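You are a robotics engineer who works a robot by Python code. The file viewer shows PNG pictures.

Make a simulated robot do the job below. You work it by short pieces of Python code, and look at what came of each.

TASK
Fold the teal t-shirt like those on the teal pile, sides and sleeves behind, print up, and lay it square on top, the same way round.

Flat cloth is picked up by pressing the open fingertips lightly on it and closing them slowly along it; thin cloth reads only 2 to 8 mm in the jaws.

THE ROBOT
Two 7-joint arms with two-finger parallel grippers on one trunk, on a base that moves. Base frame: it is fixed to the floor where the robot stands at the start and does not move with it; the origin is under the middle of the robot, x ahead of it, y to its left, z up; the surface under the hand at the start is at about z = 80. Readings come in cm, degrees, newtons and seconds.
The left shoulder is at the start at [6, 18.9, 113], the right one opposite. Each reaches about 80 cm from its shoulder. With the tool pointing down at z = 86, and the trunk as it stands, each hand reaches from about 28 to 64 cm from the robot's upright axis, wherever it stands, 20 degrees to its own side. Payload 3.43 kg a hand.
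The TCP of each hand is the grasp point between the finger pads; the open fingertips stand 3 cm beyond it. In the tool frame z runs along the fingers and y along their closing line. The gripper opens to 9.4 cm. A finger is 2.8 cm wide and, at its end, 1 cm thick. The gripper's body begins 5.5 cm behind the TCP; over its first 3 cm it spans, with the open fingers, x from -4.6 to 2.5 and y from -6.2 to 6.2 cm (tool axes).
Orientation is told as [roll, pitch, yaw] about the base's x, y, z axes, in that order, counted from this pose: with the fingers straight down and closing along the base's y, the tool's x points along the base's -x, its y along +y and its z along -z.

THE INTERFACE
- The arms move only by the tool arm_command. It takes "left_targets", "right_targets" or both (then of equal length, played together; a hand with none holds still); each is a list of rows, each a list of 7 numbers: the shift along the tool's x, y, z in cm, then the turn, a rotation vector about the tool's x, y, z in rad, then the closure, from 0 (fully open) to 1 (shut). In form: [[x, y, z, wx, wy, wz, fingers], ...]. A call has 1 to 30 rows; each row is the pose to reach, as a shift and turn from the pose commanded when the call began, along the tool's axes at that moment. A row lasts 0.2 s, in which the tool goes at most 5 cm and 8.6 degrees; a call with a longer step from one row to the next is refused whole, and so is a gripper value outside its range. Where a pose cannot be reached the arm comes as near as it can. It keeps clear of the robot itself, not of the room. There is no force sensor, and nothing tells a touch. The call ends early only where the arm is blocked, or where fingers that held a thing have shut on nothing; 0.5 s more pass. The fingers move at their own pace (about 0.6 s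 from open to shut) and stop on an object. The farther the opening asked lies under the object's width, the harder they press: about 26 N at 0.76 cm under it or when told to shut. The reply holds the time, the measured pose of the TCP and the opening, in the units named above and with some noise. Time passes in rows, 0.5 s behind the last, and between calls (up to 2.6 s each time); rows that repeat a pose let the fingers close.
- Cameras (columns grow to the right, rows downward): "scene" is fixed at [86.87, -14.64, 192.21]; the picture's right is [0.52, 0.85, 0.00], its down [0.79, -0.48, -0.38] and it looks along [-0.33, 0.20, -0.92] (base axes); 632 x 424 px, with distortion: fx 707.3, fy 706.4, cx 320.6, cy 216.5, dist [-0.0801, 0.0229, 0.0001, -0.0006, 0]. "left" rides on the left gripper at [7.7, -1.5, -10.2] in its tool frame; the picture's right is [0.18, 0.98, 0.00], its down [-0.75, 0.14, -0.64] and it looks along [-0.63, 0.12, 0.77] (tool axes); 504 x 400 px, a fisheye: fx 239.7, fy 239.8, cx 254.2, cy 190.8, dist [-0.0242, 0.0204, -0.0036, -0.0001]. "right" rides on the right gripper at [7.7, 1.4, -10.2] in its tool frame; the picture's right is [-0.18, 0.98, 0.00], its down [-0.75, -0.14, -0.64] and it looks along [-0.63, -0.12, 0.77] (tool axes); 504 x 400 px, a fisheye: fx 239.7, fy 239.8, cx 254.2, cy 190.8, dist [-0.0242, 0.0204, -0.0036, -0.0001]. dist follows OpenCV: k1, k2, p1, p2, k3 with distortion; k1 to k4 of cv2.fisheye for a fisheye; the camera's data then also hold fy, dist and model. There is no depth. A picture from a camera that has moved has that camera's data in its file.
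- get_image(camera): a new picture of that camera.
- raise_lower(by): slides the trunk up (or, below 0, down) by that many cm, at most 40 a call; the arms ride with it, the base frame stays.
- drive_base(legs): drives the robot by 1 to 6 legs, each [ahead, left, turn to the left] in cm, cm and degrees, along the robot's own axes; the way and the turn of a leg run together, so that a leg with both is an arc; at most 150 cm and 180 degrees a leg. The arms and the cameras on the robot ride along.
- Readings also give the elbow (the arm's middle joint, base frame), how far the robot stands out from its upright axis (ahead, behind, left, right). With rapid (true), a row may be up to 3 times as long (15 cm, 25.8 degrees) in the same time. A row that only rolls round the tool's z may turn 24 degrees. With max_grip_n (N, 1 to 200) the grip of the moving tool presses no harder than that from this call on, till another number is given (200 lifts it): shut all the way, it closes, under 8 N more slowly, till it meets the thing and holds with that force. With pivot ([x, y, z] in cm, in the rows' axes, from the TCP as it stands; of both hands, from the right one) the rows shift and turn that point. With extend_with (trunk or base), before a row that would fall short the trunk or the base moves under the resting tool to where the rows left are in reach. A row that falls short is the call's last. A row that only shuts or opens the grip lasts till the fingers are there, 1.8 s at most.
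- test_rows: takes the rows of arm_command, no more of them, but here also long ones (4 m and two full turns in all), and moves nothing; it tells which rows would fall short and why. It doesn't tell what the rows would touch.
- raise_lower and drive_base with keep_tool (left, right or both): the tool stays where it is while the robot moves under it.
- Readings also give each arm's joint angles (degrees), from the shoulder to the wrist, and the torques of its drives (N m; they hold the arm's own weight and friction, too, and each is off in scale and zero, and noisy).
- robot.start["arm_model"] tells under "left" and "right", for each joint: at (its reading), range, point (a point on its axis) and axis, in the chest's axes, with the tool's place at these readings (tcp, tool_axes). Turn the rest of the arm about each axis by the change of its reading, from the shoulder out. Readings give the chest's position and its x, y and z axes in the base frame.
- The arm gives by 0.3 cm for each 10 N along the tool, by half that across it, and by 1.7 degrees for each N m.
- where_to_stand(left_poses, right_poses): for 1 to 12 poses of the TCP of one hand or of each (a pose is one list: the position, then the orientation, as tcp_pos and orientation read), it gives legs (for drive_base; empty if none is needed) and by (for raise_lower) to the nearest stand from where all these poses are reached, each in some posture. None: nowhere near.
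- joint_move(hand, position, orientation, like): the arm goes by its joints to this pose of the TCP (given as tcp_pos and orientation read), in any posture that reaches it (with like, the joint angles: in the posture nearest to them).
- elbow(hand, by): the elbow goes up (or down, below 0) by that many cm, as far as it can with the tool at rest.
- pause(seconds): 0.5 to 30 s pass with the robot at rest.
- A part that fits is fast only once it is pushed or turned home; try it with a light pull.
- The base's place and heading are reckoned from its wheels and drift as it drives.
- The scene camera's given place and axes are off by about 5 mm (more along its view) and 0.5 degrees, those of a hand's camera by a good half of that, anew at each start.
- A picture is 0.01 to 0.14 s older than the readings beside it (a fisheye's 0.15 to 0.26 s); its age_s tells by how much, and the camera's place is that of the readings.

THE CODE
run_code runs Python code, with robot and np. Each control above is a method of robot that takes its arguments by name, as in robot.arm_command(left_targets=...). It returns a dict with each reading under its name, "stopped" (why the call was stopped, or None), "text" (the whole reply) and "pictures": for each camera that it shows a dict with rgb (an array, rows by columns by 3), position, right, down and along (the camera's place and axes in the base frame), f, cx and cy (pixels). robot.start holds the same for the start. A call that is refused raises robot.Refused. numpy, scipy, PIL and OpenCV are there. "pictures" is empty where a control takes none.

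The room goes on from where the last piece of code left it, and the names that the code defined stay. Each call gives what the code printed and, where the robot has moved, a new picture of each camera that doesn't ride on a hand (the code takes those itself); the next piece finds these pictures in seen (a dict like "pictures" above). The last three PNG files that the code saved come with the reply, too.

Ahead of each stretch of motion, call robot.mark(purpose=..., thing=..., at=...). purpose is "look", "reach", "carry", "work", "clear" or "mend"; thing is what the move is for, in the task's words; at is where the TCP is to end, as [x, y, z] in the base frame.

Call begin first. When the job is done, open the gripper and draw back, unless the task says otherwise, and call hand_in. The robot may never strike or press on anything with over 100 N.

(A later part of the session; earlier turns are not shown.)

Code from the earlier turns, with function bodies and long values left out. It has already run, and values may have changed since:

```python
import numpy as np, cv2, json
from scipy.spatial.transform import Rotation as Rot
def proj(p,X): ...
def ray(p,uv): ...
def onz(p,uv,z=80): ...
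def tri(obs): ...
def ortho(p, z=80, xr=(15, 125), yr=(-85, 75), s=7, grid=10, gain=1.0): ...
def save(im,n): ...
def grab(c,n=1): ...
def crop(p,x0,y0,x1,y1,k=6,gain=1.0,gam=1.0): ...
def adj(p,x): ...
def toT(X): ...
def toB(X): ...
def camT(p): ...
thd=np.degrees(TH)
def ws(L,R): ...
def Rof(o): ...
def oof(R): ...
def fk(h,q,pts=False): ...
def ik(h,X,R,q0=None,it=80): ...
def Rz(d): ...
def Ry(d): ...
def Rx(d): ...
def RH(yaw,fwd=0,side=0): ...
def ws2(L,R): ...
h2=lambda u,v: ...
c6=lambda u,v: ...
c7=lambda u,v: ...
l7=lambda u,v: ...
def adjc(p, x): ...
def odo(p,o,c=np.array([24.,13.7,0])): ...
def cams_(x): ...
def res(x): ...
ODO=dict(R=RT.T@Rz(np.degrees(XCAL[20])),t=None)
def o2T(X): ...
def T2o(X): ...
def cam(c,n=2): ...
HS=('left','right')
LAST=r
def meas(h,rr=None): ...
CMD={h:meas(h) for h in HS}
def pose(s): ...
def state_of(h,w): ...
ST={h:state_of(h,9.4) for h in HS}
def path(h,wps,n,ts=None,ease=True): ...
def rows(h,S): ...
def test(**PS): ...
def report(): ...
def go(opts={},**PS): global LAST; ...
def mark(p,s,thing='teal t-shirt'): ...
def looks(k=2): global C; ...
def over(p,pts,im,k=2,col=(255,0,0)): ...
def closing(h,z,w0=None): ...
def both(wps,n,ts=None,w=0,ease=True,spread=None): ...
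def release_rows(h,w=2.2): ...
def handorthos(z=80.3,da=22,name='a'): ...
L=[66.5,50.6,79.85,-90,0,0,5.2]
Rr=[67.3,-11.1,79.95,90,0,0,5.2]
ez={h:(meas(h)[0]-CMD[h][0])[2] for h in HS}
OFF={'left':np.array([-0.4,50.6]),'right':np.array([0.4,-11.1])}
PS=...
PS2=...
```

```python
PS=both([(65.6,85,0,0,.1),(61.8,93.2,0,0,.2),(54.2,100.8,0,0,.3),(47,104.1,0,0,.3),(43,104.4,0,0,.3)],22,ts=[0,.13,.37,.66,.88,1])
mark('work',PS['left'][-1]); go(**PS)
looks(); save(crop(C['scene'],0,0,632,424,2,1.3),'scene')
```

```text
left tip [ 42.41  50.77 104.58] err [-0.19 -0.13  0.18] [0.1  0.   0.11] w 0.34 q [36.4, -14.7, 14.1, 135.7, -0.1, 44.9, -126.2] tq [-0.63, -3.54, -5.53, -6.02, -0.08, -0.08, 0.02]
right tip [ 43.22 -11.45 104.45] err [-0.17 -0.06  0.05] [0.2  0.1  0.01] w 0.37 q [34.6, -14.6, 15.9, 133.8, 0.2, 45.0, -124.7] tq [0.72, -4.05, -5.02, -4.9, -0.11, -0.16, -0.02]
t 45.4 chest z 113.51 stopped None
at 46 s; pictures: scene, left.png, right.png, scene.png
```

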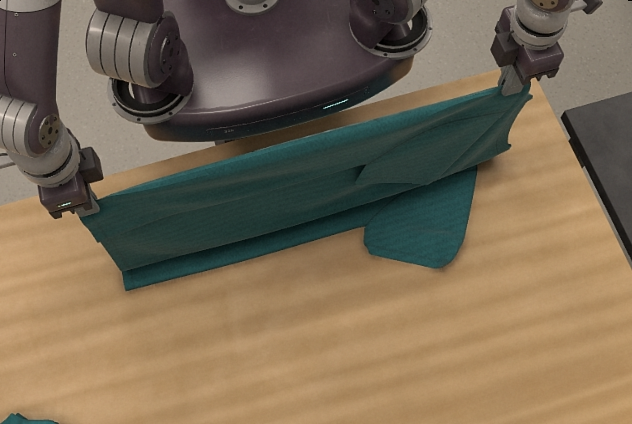

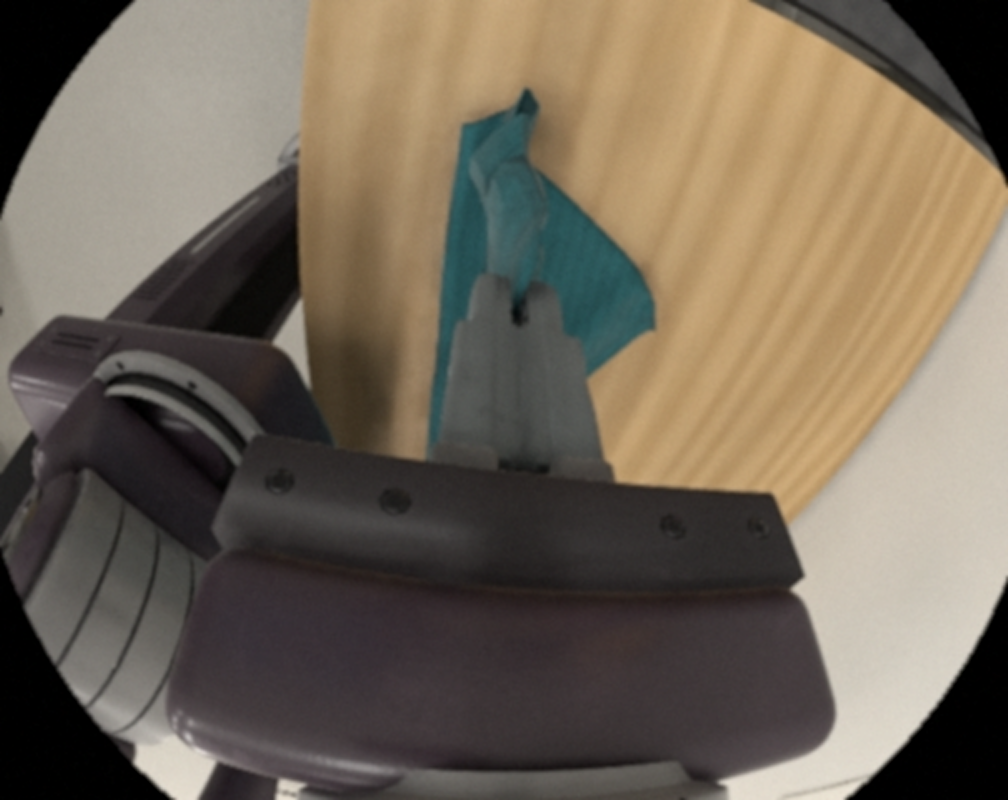

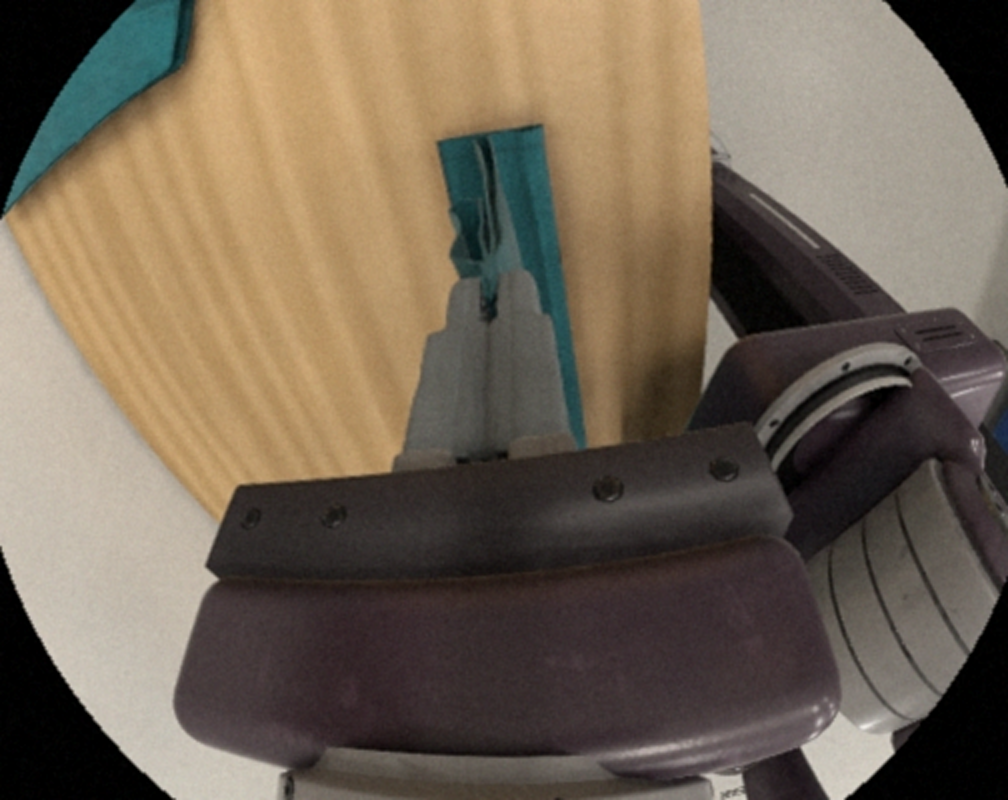

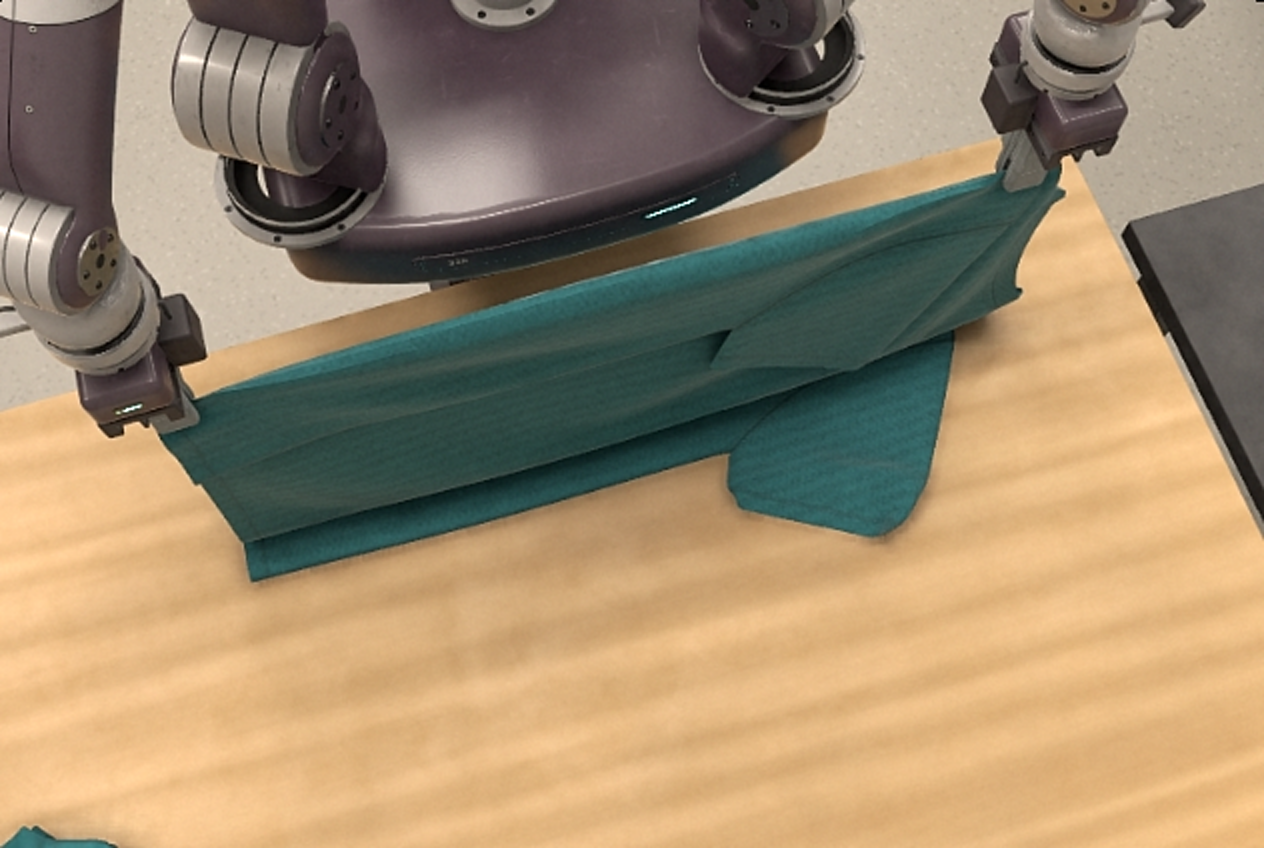

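```python
d=ray(C['scene'],[h2(850,370),h2(712,366)]); 
for dd in d: print(C['scene']['position']+dd*(44.5-C['scene']['position'][0])/dd[0])
print(onz(C['scene'],[h2(880,536),h2(738,505),h2(252,581)],80.2),onz(C['right'],[h2(543,124),h2(438,141)],80.3),onz(C['left'],[h2(461,125)],80.3))
PS=both([(46.5,102.2,0,0,.3),(56,92.8,0,0,.3),(64.5,84.5,-6,0,.3),(67.8,81.6,-10,0,.3)],26,ts=[0,.13,.52,.87,1])
rr=robot.test_rows(**{h+'_targets':rows(h,S) for h,S in PS.items()}); print(rr['text'])
if 'every row' in rr['text']:
    mark('work',PS['left'][-1]); go(**PS); looks(); save(ortho(C['scene'],80.6,(28,98),(-25,65),12,5,1.3),'b')
```

```text
[44.5  40.62 79.79]
[44.5  27.39 89.08]
[[ 59.67  37.58  80.2 ]
 [ 53.56  27.14  80.2 ]
 [ 48.03 -13.2   80.2 ]] [[ 39.95 -13.35  80.3 ]
 [ 48.05 -13.58  80.3 ]] [[38.22 52.19 80.3 ]]
every row is in reach
left tip [67.3  50.81 81.71] err [-0.12 -0.1   0.12] [ 0.1  -0.4   0.01] w 0.34 q [15.3, 55.1, 12.5, 78.4, -3.8, 43.2, -102.3] tq [-0.09, -16.18, -8.95, -4.62, -0.13, 0.12, -0.02]
right tip [ 68.08 -11.46  81.7 ] err [-0.12 -0.06  0.1 ] [-0.1   0.1  -0.19] w 0.4 q [14.5, 56.2, 12.6, 75.6, -3.6, 45.4, -101.6] tq [0.93, -17.4, -7.5, -3.64, -0.15, 0.09, -0.02]
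t 51.6 chest z 113.55 stopped None
at 52 s; pictures: scene, left.png, right.png, b.png
```

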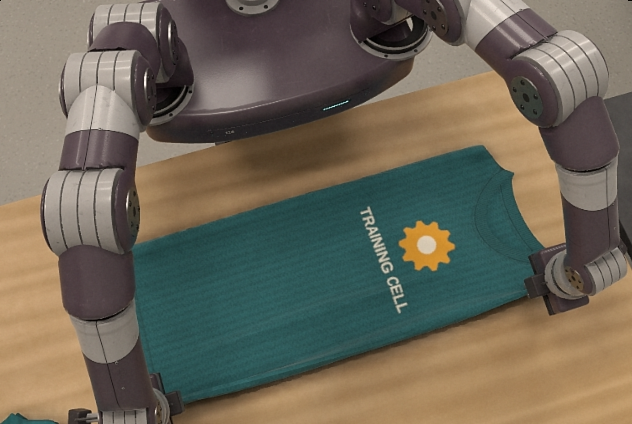

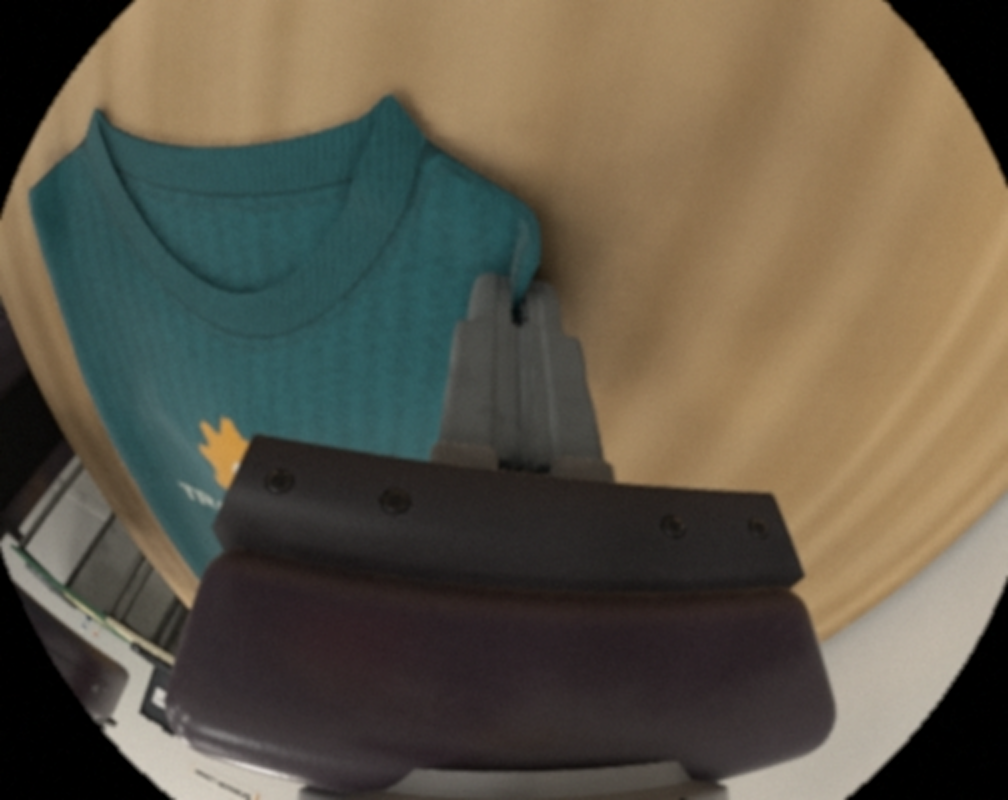

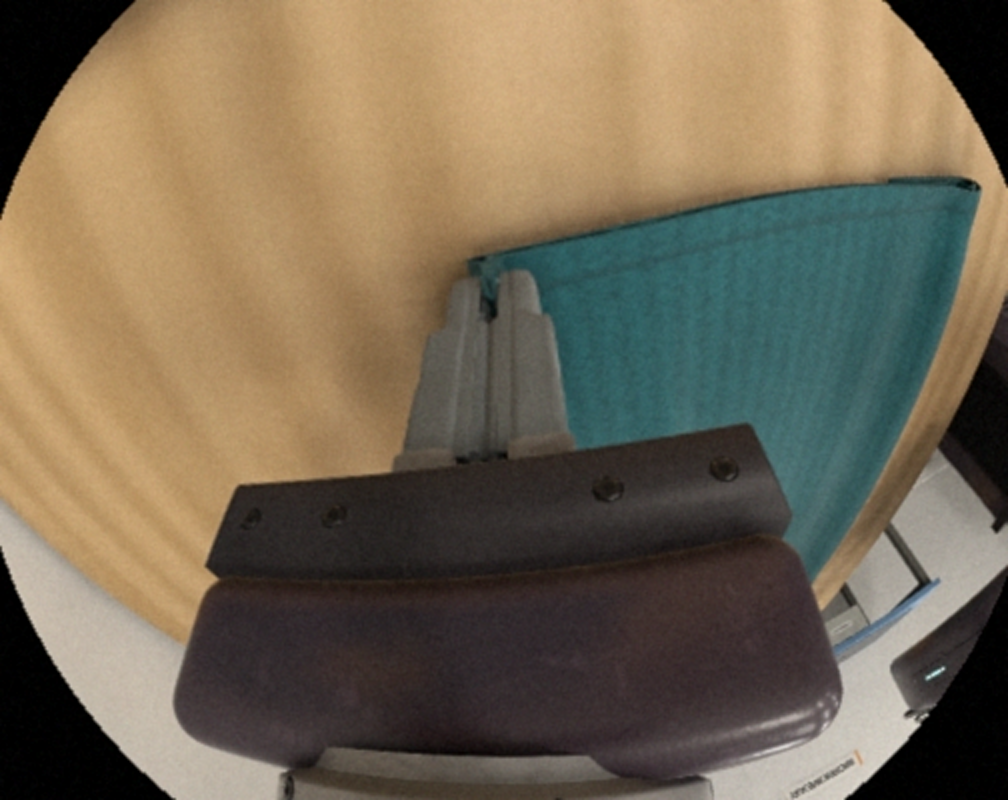

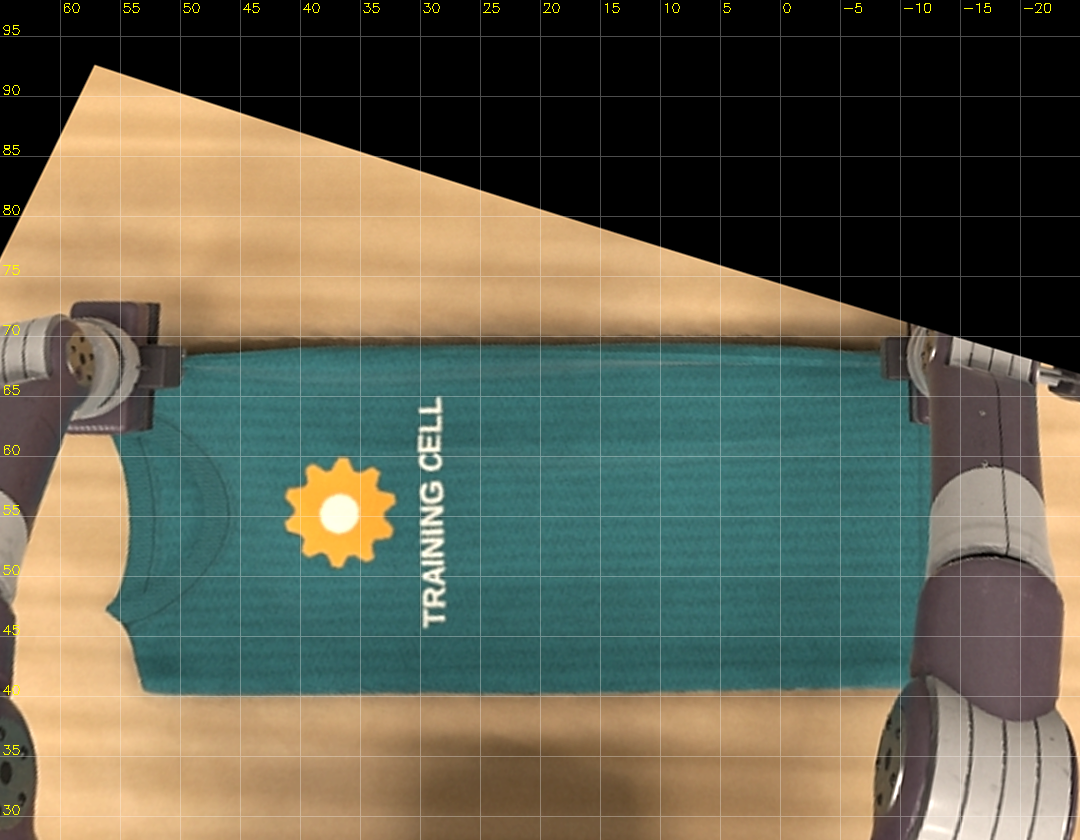

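```python
def base_now():
    x,y,hd=LAST['robot x, y, heading']; cp=o2T(LAST['chest position'])
    ax=ODO['R']@np.array(LAST['chest axes'][0])
    return np.array([cp[0],cp[1],np.degrees(np.arctan2(ax[1],ax[0])),cp[2]])
print(base_now(),LAST['chest axes'],o2T(np.r_[LAST['robot x, y, heading'][:2],0]),LAST['robot x, y, heading'][2]-thd)
def base_now():
    x,y,hd=LAST['robot x, y, heading']; cp=o2T(LAST['chest position'])
    return np.array([cp[0],cp[1],hd+np.degrees(np.arctan2(ODO['R'][1,0],ODO['R'][0,0])),cp[2]])
def emu(hyp,**PS):
    cur=base_now(); Q=Rz(cur[2]-hyp[2]); kw={}
    for h,S in PS.items():
        X0,Rc=CMD[h]; out=[]
        for s in S:
            X,R=pose(s); X=Q@(X-[hyp[0],hyp[1],hyp[3]])+[cur[0],cur[1],cur[3]]; R=Q@R
            out.append([float(v) for v in np.r_[Rc.T@(X-X0),Rot.from_matrix(Rc.T@R).as_rotvec(),1]])
        kw[h+'_targets']=out
    return robot.test_rows(**kw)['text']
def pair(a,b,z,rot,half=10.35,tilt=0):
    # rot 0: left hand far, right near; rot 90: left hand left
    u=Rz(rot)@[1,0,0]; out={}
    for h,sg,y in(('left',1,-180+rot),('right',-1,rot)):
        Rm=Rot.from_rotvec(-u*np.radians(tilt)).as_matrix()@Rz(y)
        e=Rot.from_matrix(Rm).as_euler('XYZ',degrees=True); yy=y+(e[2]-y+180)%360-180
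        out[h]=np.array([a+sg*half*u[0],b+sg*half*u[1],z,yy,-e[1],e[0],0])
    return out
def seq(lst): 
    ps=[pair(*l) for l in lst]; return {h:np.array([p[h] for p in ps]) for h in HS}
print(pair(55,20,100,90,tilt=20))
for hyp in([19.7,19.5,0,128],[19.7,30,0,128],[19.7,35,0,128],[18,30,-20,128],[18,36,-20,128],[18,40,-30,128],[18,36,-20,133],[18,36,-20,122]):
    PS=seq([(54.8,20,92,45,14),(54.8,20,86,0),(54.8,20,80.3,0),(54.8,21,100,0),(54.8,22,112,0),(54.8,22,119,10),(56,24,120,45),(56,26,120,70)])
    print(hyp,emu(hyp,**PS))
```

```text
[ 19.89  19.49  -0.01 113.55] [[0.9693, -0.2457, -0.0023], [0.2457, 0.9693, -0.0001], [0.0023, -0.0005, 1.0]] [19.6 19.1  0. ] 0.1742418632740801
{'left': array([ 55.  ,  30.35, 100.  , -90.  ,  20.  ,  -0.  ,   0.  ]), 'right': array([ 55.  ,   9.65, 100.  ,  90.  ,  20.  ,  -0.  ,   0.  ])}
[19.7, 19.5, 0, 128] left hand would fall short: row 6 (row 6: joint 6 at its end (1 is at the shoulder); short by 0.5 cm and 1.0 degrees; another posture of the arm reaches the last pose; with extend_with the robot looks for a place from which the rows are in reach)
right hand would fall short: row 4, 5, 6, 7, 8 (row 4: the arm would meet the robot's body; short by 6.8 cm and 0.0 degrees; another posture of the arm reaches the last pose; with extend_with the robot looks for a place from which the rows are in reach)
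[19.7, 30, 0, 128] left hand would fall short: row 6, 7 (row 6: joint 6 at its end (1 is at the shoulder); short by 5.3 cm and 7.0 degrees; another posture of the arm reaches the last pose; with extend_with the robot looks for a place from which the rows are in reach)
right hand would fall short: row 4, 5, 6, 7, 8 (row 4: the arm would meet the robot's body; short by 6.8 cm and 0.0 degrees; another posture of the arm reaches the last pose; with extend_with the robot looks for a place from which the rows are in reach)
[19.7, 35, 0, 128] left hand would fall short: row 5, 6, 7, 8 (row 5: the arm would meet the other arm; short by 3.8 cm and 0.0 degrees; another posture of the arm reaches the last pose; with extend_with the robot looks for a place from which the rows are in reach)
right hand would fall short: row 4, 5 (row 4: the arm would meet the robot's body; short by 6.9 cm and 0.0 degrees; another posture of the arm reaches the last pose; with extend_with the robot looks for a place from which the rows are in reach)
[18, 30, -20, 128] every row is in reach
[18, 36, -20, 128] left hand would fall short: row 6, 7 (row 6: joint 6 at its end (1 is at the shoulder); short by 3.0 cm and 4.0 degrees; another posture of the arm reaches the last pose; with extend_with the robot looks for a place from which the rows are in reach)
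[18, 40, -30, 128] left hand would fall short: row 6, 7 (row 6: joint 6 at its end (1 is at the shoulder); short by 2.2 cm and 3.0 degrees; another posture of the arm reaches the last pose; with extend_with the robot looks for a place from which the rows are in reach)
[18, 36, -20, 133] every row is in reach
[18, 36, -20, 122] left hand would fall short: row 5, 6, 7, 8 (row 5: joint 6 at its end (1 is at the shoulder); short by 2.7 cm and 0.0 degrees; the last pose is in reach with the trunk moved by 5.0 cm; with extend_with the robot looks for a place from which the rows are in reach)
right hand would fall short: row 6, 7, 8 (row 6: joint 6 at its end (1 is at the shoulder); short by 1.4 cm and 2.0 degrees; the last pose is in reach with the trunk moved by 5.0 cm; with extend_with the robot looks for a place from which the rows are in reach)
at 52 s; pictures: scene
```

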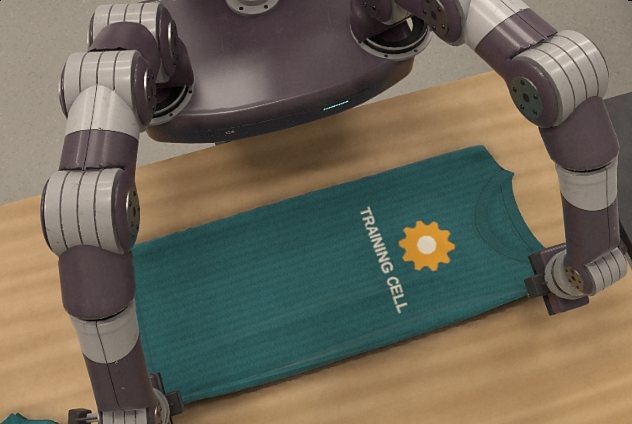

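```python
import re
def short(t): return re.sub(r'; (another|the last|with extend)[^)]*\)',')',t.replace('(1 is at the shoulder)',''))
for hyp in([17,19.5,-20,128],[16,24,-25,128],[17,28,-25,128],[17,28,-25,126],[16,30,-30,128],[17,30,-20,130]):
  for half in(10.35,8.5):
    PS=seq([(54.8,20,92,30,14),(54.8,20,86,0,half),(54.8,20,80.3,0,half),(54.8,21,92,0,half),(54.8,22,104,0,half),(54.8,23,116,0,half),(55,23,119,15,half,5),(56,20,120,45,half,10),(56,15,120,90+hyp[2],half,15)])
    print(hyp,half,short(emu(hyp,**PS)))
print()
for hyp in([31,-31,0,128],[31,-31,0,124],[31,-31,0,120],[31,-33,0,126]):
  for tl in(15,25,35):
    PS=seq([(61,-40.8,120,90,10.35,15),(62,-40.8,116,90,10.35,15),(72,-40.7,107,90,10.35,20),(82,-40.5,98,90,10.35,tl),(90,-40.3,91,90,10.35,tl),(98,-40,84.5,90,10.35,tl)])
    print(hyp,tl,short(emu(hyp,**PS)))
```

```text
[17, 19.5, -20, 128] 10.35 right hand would fall short: row 5, 6, 7, 8, 9 (row 5: the arm would meet the robot's body; short by 10.3 cm and 0.0 degrees)
[17, 19.5, -20, 128] 8.5 every row is in reach
[16, 24, -25, 128] 10.35 every row is in reach
[16, 24, -25, 128] 8.5 every row is in reach
[17, 28, -25, 128] 10.35 every row is in reach
[17, 28, -25, 128] 8.5 every row is in reach
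[17, 28, -25, 126] 10.35 every row is in reach
[17, 28, -25, 126] 8.5 every row is in reach
[16, 30, -30, 128] 10.35 every row is in reach
[16, 30, -30, 128] 8.5 every row is in reach
[17, 30, -20, 130] 10.35 every row is in reach
[17, 30, -20, 130] 8.5 every row is in reach

[31, -31, 0, 128] 15 left hand would fall short: row 6 (row 6: the arm is stretched; short by 2.1 cm and 0.0 degrees)
[31, -31, 0, 128] 25 every row is in reach
[31, -31, 0, 128] 35 right hand would fall short: row 4, 5 (row 4: joint 3 at its end ; short by 3.2 cm and 4.0 degrees)
[31, -31, 0, 124] 15 left hand would fall short: row 6 (row 6: the arm is stretched; short by 0.7 cm and 0.0 degrees)
[31, -31, 0, 124] 25 every row is in reach
[31, -31, 0, 124] 35 right hand would fall short: row 4 (row 4: joint 3 at its end ; short by 0.4 cm and 1.0 degrees)
[31, -31, 0, 120] 15 every row is in reach
[31, -31, 0, 120] 25 every row is in reach
[31, -31, 0, 120] 35 every row is in reach
[31, -33, 0, 126] 15 left hand would fall short: row 6 (row 6: the arm is stretched; short by 0.8 cm and 0.0 degrees)
[31, -33, 0, 126] 25 every row is in reach
[31, -33, 0, 126] 35 right hand would fall short: row 4 (row 4: joint 3 at its end ; short by 1.8 cm and 2.0 degrees)
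at 52 s; pictures: scene
```

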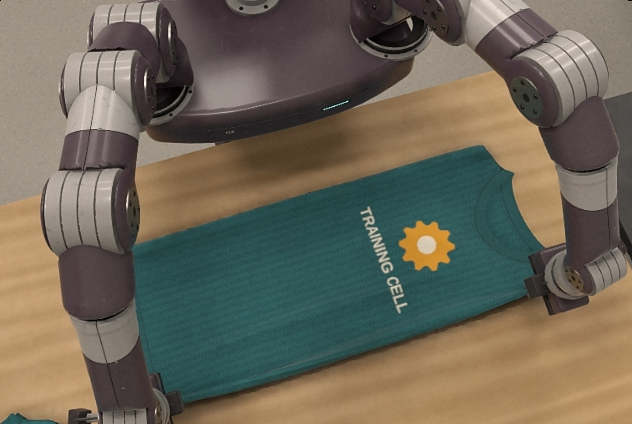

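```python
PS={}
for h in HS:
    s0=ST[h].copy(); s=release_rows(h); ST[h]=s; y=s[3]
    PS[h]=np.vstack([s,path(h,[[s[0]+1.2,s[1],85,y,-7,0,4.5]],4)]); ST[h]=s0
mark('clear',PS['left'][-1]); go(**PS)
def resync():
    for h in HS:
        w=ST[h][6]; y0=ST[h][3]; CMD[h]=meas(h); ST[h]=state_of(h,w); ST[h][3]=y0+(ST[h][3]-y0+180)%360-180
robot.mark(purpose='reach',thing='teal t-shirt',at=[float(v) for v in T2o([65,20,83.5])])
LAST=robot.raise_lower(by=12.5); print(LAST['stopped'],LAST['chest position'])
def leg_to(a,b,hd):
    cur=base_now(); d=np.array([a-cur[0],b-cur[1],0]); t=hd-cur[2]
    l=Rz(-cur[2]-t/2)@d/np.sinc(t/360)
    return [float(l[0]),float(l[1]),float(t)]
lg=leg_to(17,28,-25); print(lg)
LAST=robot.drive_base(legs=[lg]); print(LAST['stopped'],base_now()); resync(); report()
looks(); save(ortho(C['scene'],80.6,(28,98),(-25,65),12,5,1.3),'b')
```

```text
left tip [68.37 50.78 85.15] err [-0.22 -0.12  0.15] [-0.    0.2   0.01] w 4.56 q [15.3, 50.5, 11.7, 80.3, -2.6, 44.3, -103.3] tq [-0.6, -16.09, -8.81, -4.76, -0.07, 0.12, 0.06]
right tip [ 69.25 -11.49  85.06] err [-0.15 -0.09  0.06] [ 0.   -0.   -0.19] w 4.5 q [14.7, 51.3, 12.1, 77.8, -2.4, 45.4, -102.7] tq [0.39, -16.71, -7.64, -4.03, -0.04, 0.22, -0.01]
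t 54.1 chest z 113.55 stopped None
None [24.34, 13.89, 125.94]
[-4.777414704699105, 7.7284990988819295, -25.01359931199957]
None [ 17.08  27.71 -24.39 125.94]
left tip [74.22 35.97 97.57] err [0. 0. 0.] [0. 0. 0.] w 4.56 q [15.4, 51.4, 9.5, 82.0, -2.5, 43.6, -103.5] tq [-0.2, -16.21, -8.63, -4.68, -0.03, 0.11, -0.01]
right tip [ 49.03 -21.01  97.48] err [0. 0. 0.] [0. 0. 0.] w 4.5 q [14.6, 51.7, 11.3, 78.3, -2.4, 45.4, -102.7] tq [0.59, -17.1, -7.61, -3.93, -0.09, 0.19, 0.01]
t 57.9 chest z 125.94 stopped None
at 58 s; pictures: scene, left.png, right.png, b.png
```

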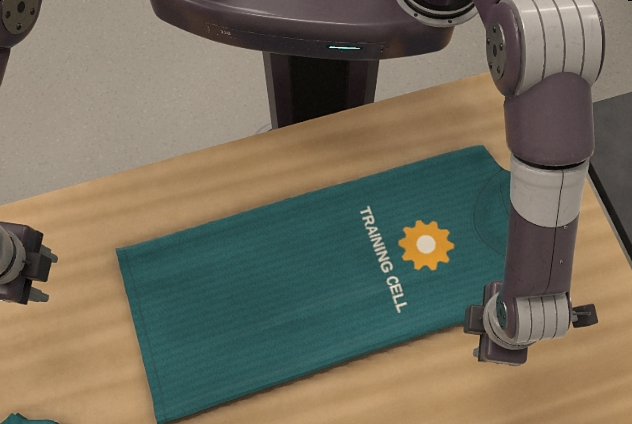

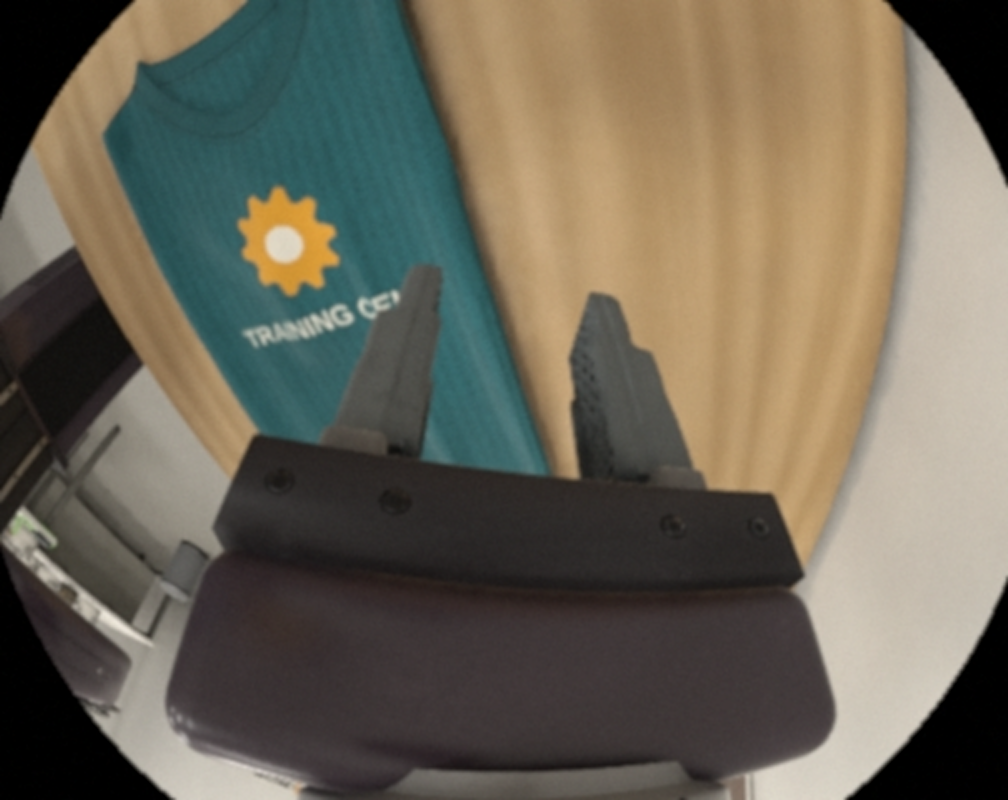

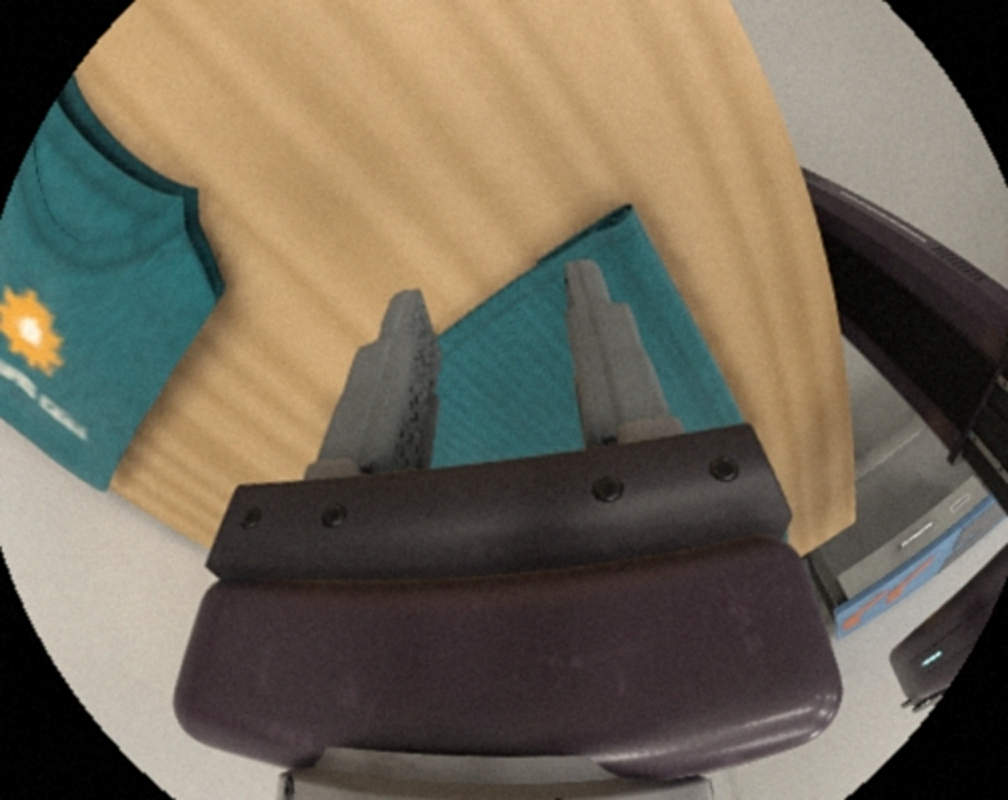

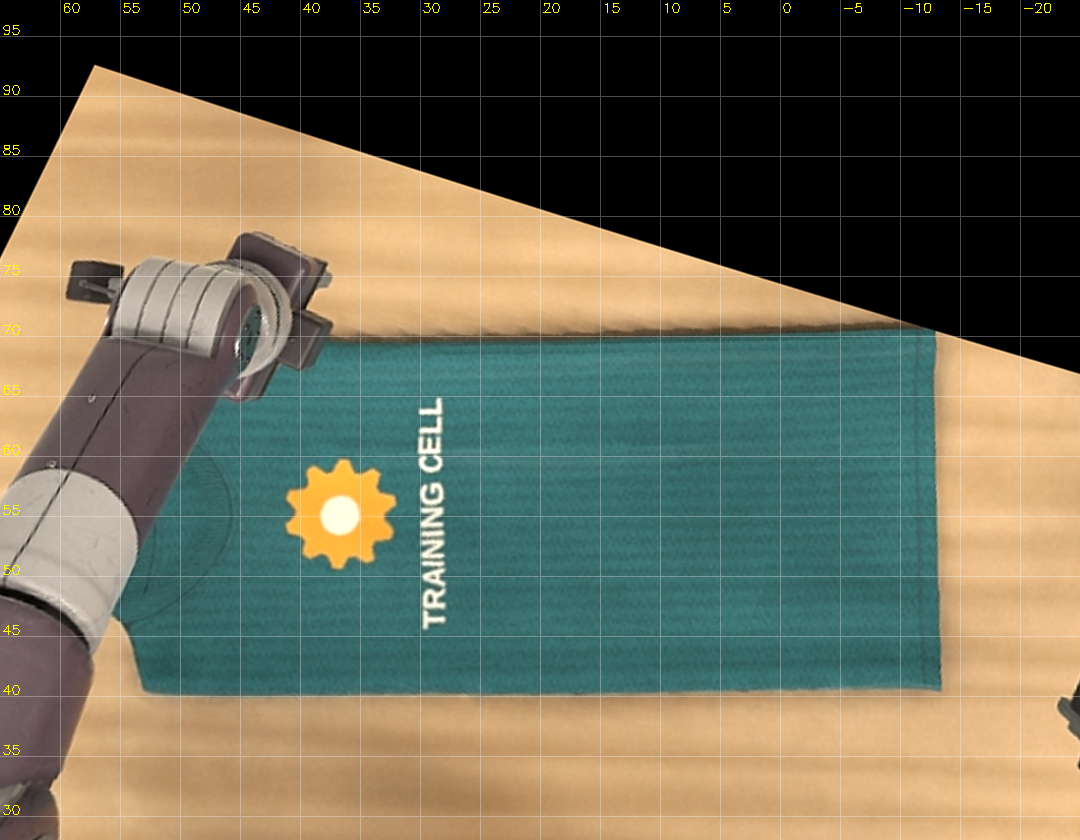

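```python
C={c:cam(c,6) for c in('scene','left','right')}
sc={'hem':onz(C['scene'],[(116,249)],80.4)[0],'gear':onz(C['scene'],[(426,244.5)],80.9)[0],'sh':onz(C['scene'],[(484.5,146)],80.5)[0]}
print(sc)
print('right hem',onz(C['right'],[h2(632,204)],80.4),'tcorner',onz(C['right'],[h2(856,523)],79.8),onz(C['right'],[h2(731,0),h2(820,220)],79.8))
print('left gear',onz(C['left'],[h2(284,244)],80.9),onz(C['left'],[h2(104,134),h2(139,61)],80.5),onz(C['left'],[h2(37,155),h2(240,465),h2(905,40),h2(820,545)],79.8))
C2=C
save(ortho(C['right'],82.3,(52,106),(-60,-15),16,5,1.6),'a')
save(crop(C['right'],0,20,130,260,4,1.7,0.8),'b')
```

```text
{'hem': array([ 40.53, -13.3 ,  80.4 ]), 'gear': array([55.33, 36.64, 80.9 ]), 'sh': array([40.78, 53.36, 80.5 ])}
right hem [[ 41.14 -13.49  80.4 ]] tcorner [[26.24 65.12 79.8 ]] [[ 26.8  -22.52  79.8 ]
 [ 26.42  -2.73  79.8 ]]
left gear [[54.16 36.44 80.9 ]] [[39.03 53.04 80.5 ]
 [46.66 56.32 80.5 ]] [[ 25.1   57.46  79.8 ]
 [ 29.98  11.9   79.8 ]
 [101.19  44.02  79.8 ]
 [102.03 -13.02  79.8 ]]
at 58 s; pictures: a.png, b.png
```

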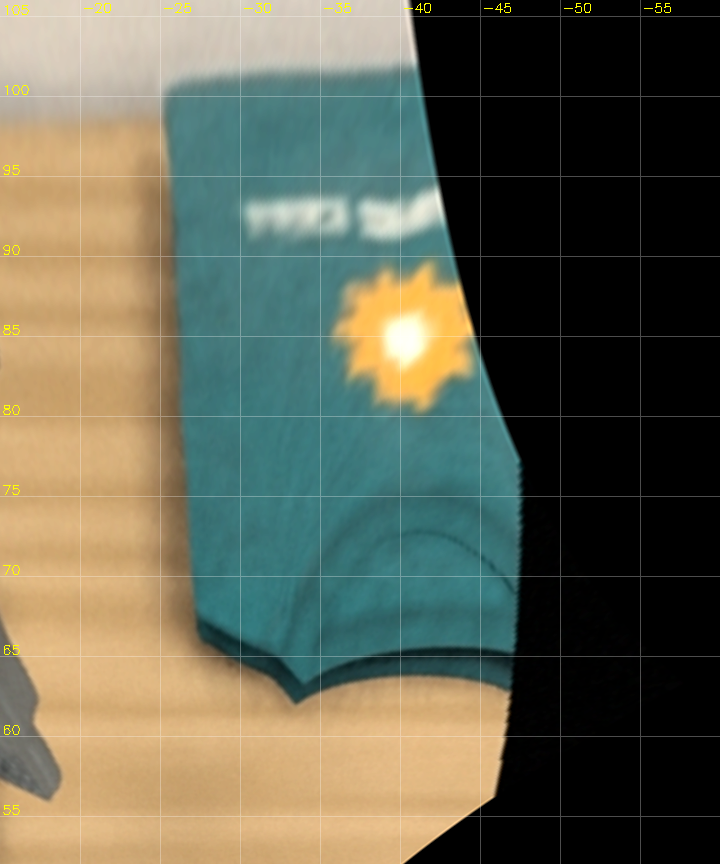

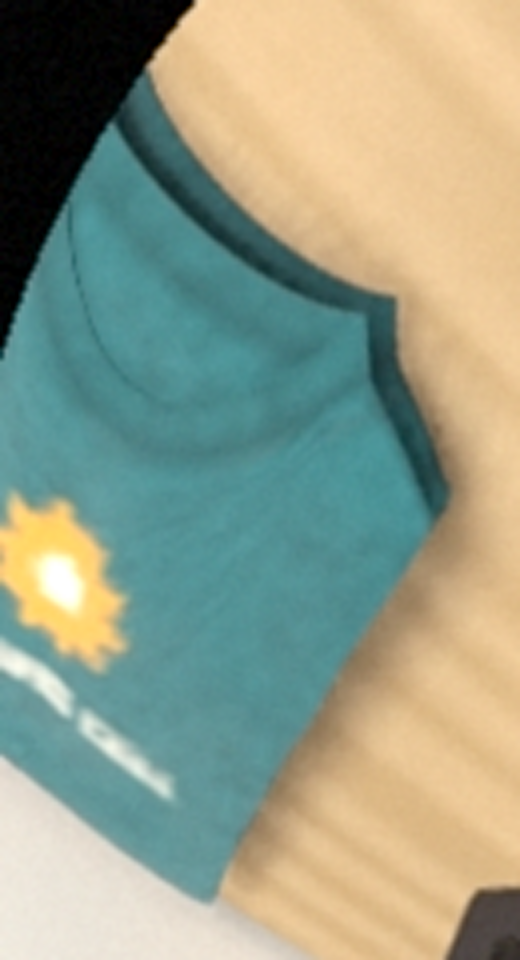

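```python
L=[65.0,20.0,83.2,-180,0,0,6.6]; Rr=[44.7,19.8,83.2,0,0,0,6.6]
PS={'left':path('left',[L],14),'right':path('right',[[45.5,9,89.5,12,-1,0,6.6],Rr],14,[0,.7,1])}
rr=robot.test_rows(**{h+'_targets':rows(h,S) for h,S in PS.items()}); print(rr['text'])
if 'every row' in rr['text']:
    mark('reach',[65,20,80.6,-180,0,0,6.6]); go(**PS); looks()
    save(np.hstack([ortho(C['left'],80.7,(50,78),(0,45),13,5,1.2),ortho(C['right'],80.7,(32,60),(0,45),13,5,1.7)]),'a')
```

```text
every row is in reach
left tip [64.94 20.14 83.21] err [-0.06  0.14  0.01] [0.   0.   0.21] w 6.54 q [-8.2, 63.0, 19.7, 80.9, -0.3, 16.3, -146.7] tq [-0.41, -15.85, -7.53, -3.15, 0.06, -0.05, -0.01]
right tip [44.6  19.92 83.24] err [-0.1   0.12  0.04] [-0.    0.    0.21] w 6.51 q [-46.0, 53.8, 29.1, 97.4, 11.2, -0.4, 10.0] tq [0.27, -14.22, -4.73, -1.0, -0.03, 0.17, 0.02]
t 61.2 chest z 125.93 stopped None
at 61 s; pictures: scene, left.png, right.png, a.png
```

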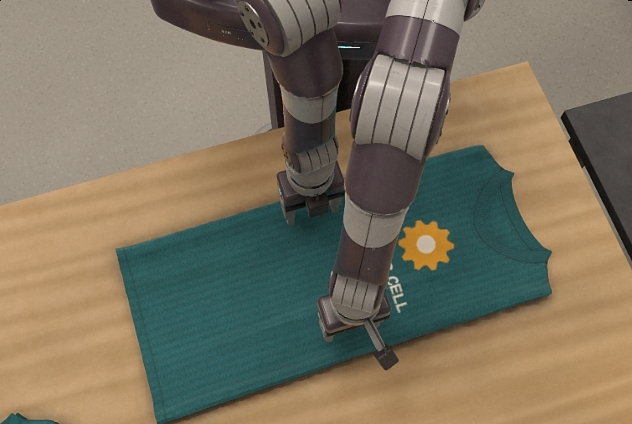

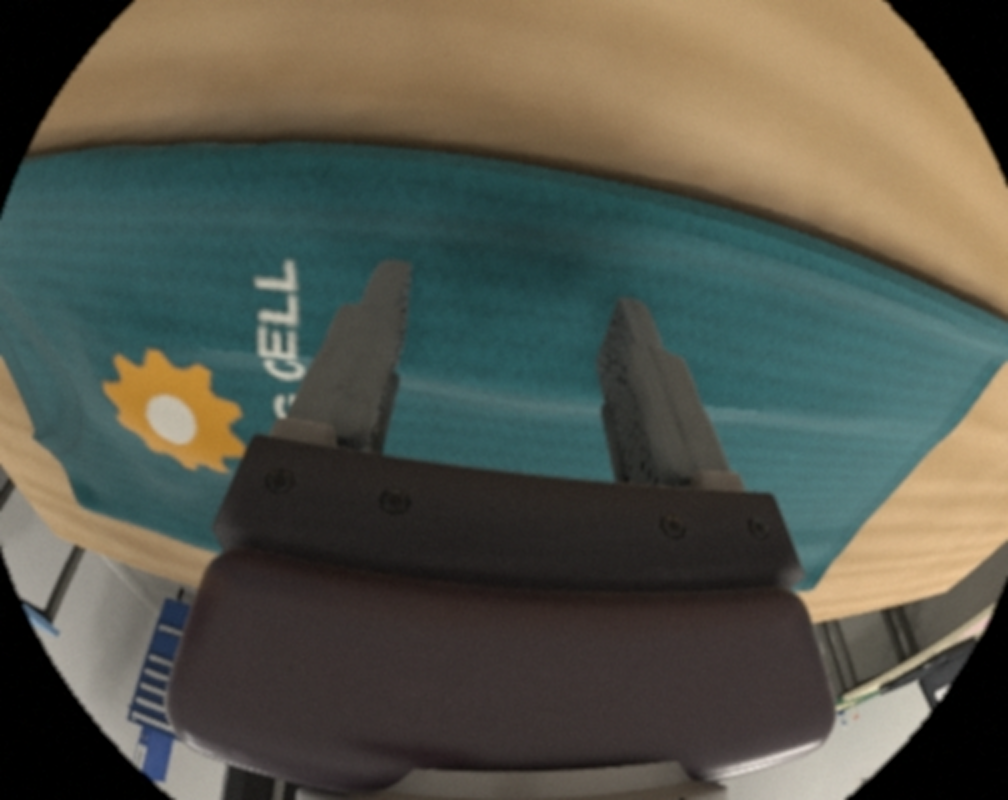

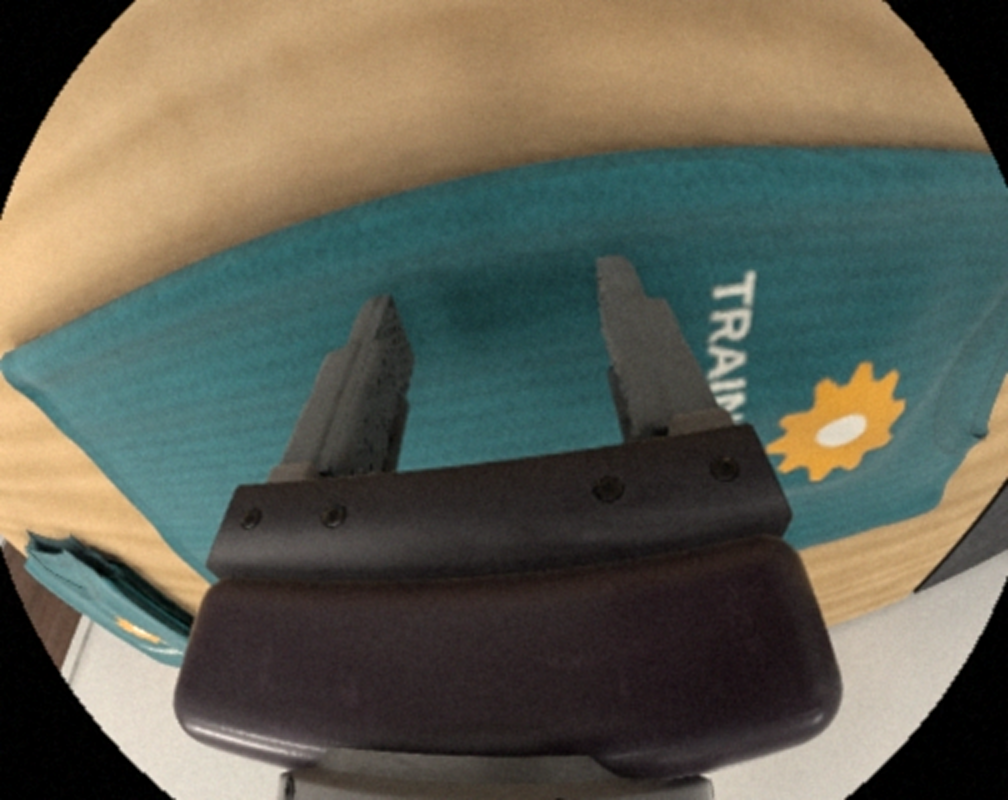

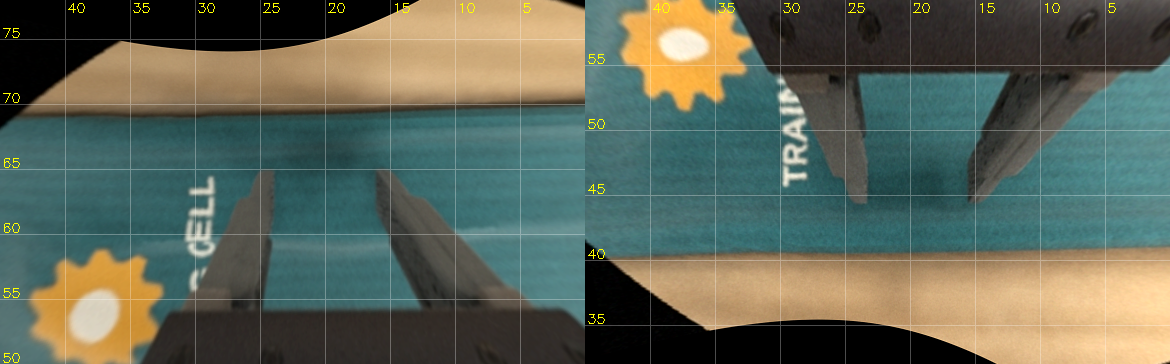

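```python
L=[65.0,20.15,80.15,-180,0,0,6.6]; Rr=[44.7,19.45,80.3,0,0,0,6.6]
go(left=path('left',[L],6),right=path('right',[Rr],6))
ez={h:(meas(h)[0]-CMD[h][0])[2] for h in HS}
if min(ez.values())>0.15:
    zc={h:ST[h][2]+ez[h]-0.40 for h in HS}; print(zc)
    go(left=closing('left',zc['left']),right=closing('right',zc['right']))
looks(); save(np.hstack([crop(C['left'],200,50,320,190,5,1.3),crop(C['right'],185,50,305,190,5,1.9)]),'z')
```

```text
left tip [64.96 20.25 80.46] err [-0.04  0.1   0.31] [ 0.   -0.1   0.21] w 6.54 q [-8.0, 68.0, 19.6, 76.8, -0.1, 15.5, -147.0] tq [-0.37, -12.68, -6.0, -2.88, -0.11, -0.01, 0.07]
right tip [44.67 19.6  80.61] err [-0.03  0.16  0.31] [-0.1  -0.    0.21] w 6.51 q [-45.3, 57.1, 32.4, 91.1, 9.2, -0.7, 11.3] tq [1.69, -11.61, -4.43, -1.01, -0.02, -0.32, 0.05]
t 62.8 chest z 125.99 stopped None
{'left': np.float64(80.05999999999999), 'right': np.float64(80.21)}
left tip [64.99 20.24 80.45] err [-0.01  0.11  0.39] [-0.3   0.   -0.19] w 0.78 q [-7.9, 68.0, 19.6, 76.7, 0.8, 15.5, -148.5] tq [-1.01, -11.77, -4.96, -2.26, 0.07, -0.03, 0.03]
right tip [44.7  19.57 80.61] err [-0.01  0.11  0.4 ] [ 0.2  -0.3  -0.19] w 1.18 q [-45.0, 53.5, 39.5, 86.4, 8.5, 0.3, 12.1] tq [0.82, -10.05, -3.66, -0.58, -0.01, -0.07, -0.04]
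t 66.1 chest z 125.97 stopped None
at 66 s; pictures: scene, left.png, right.png, z.png
```

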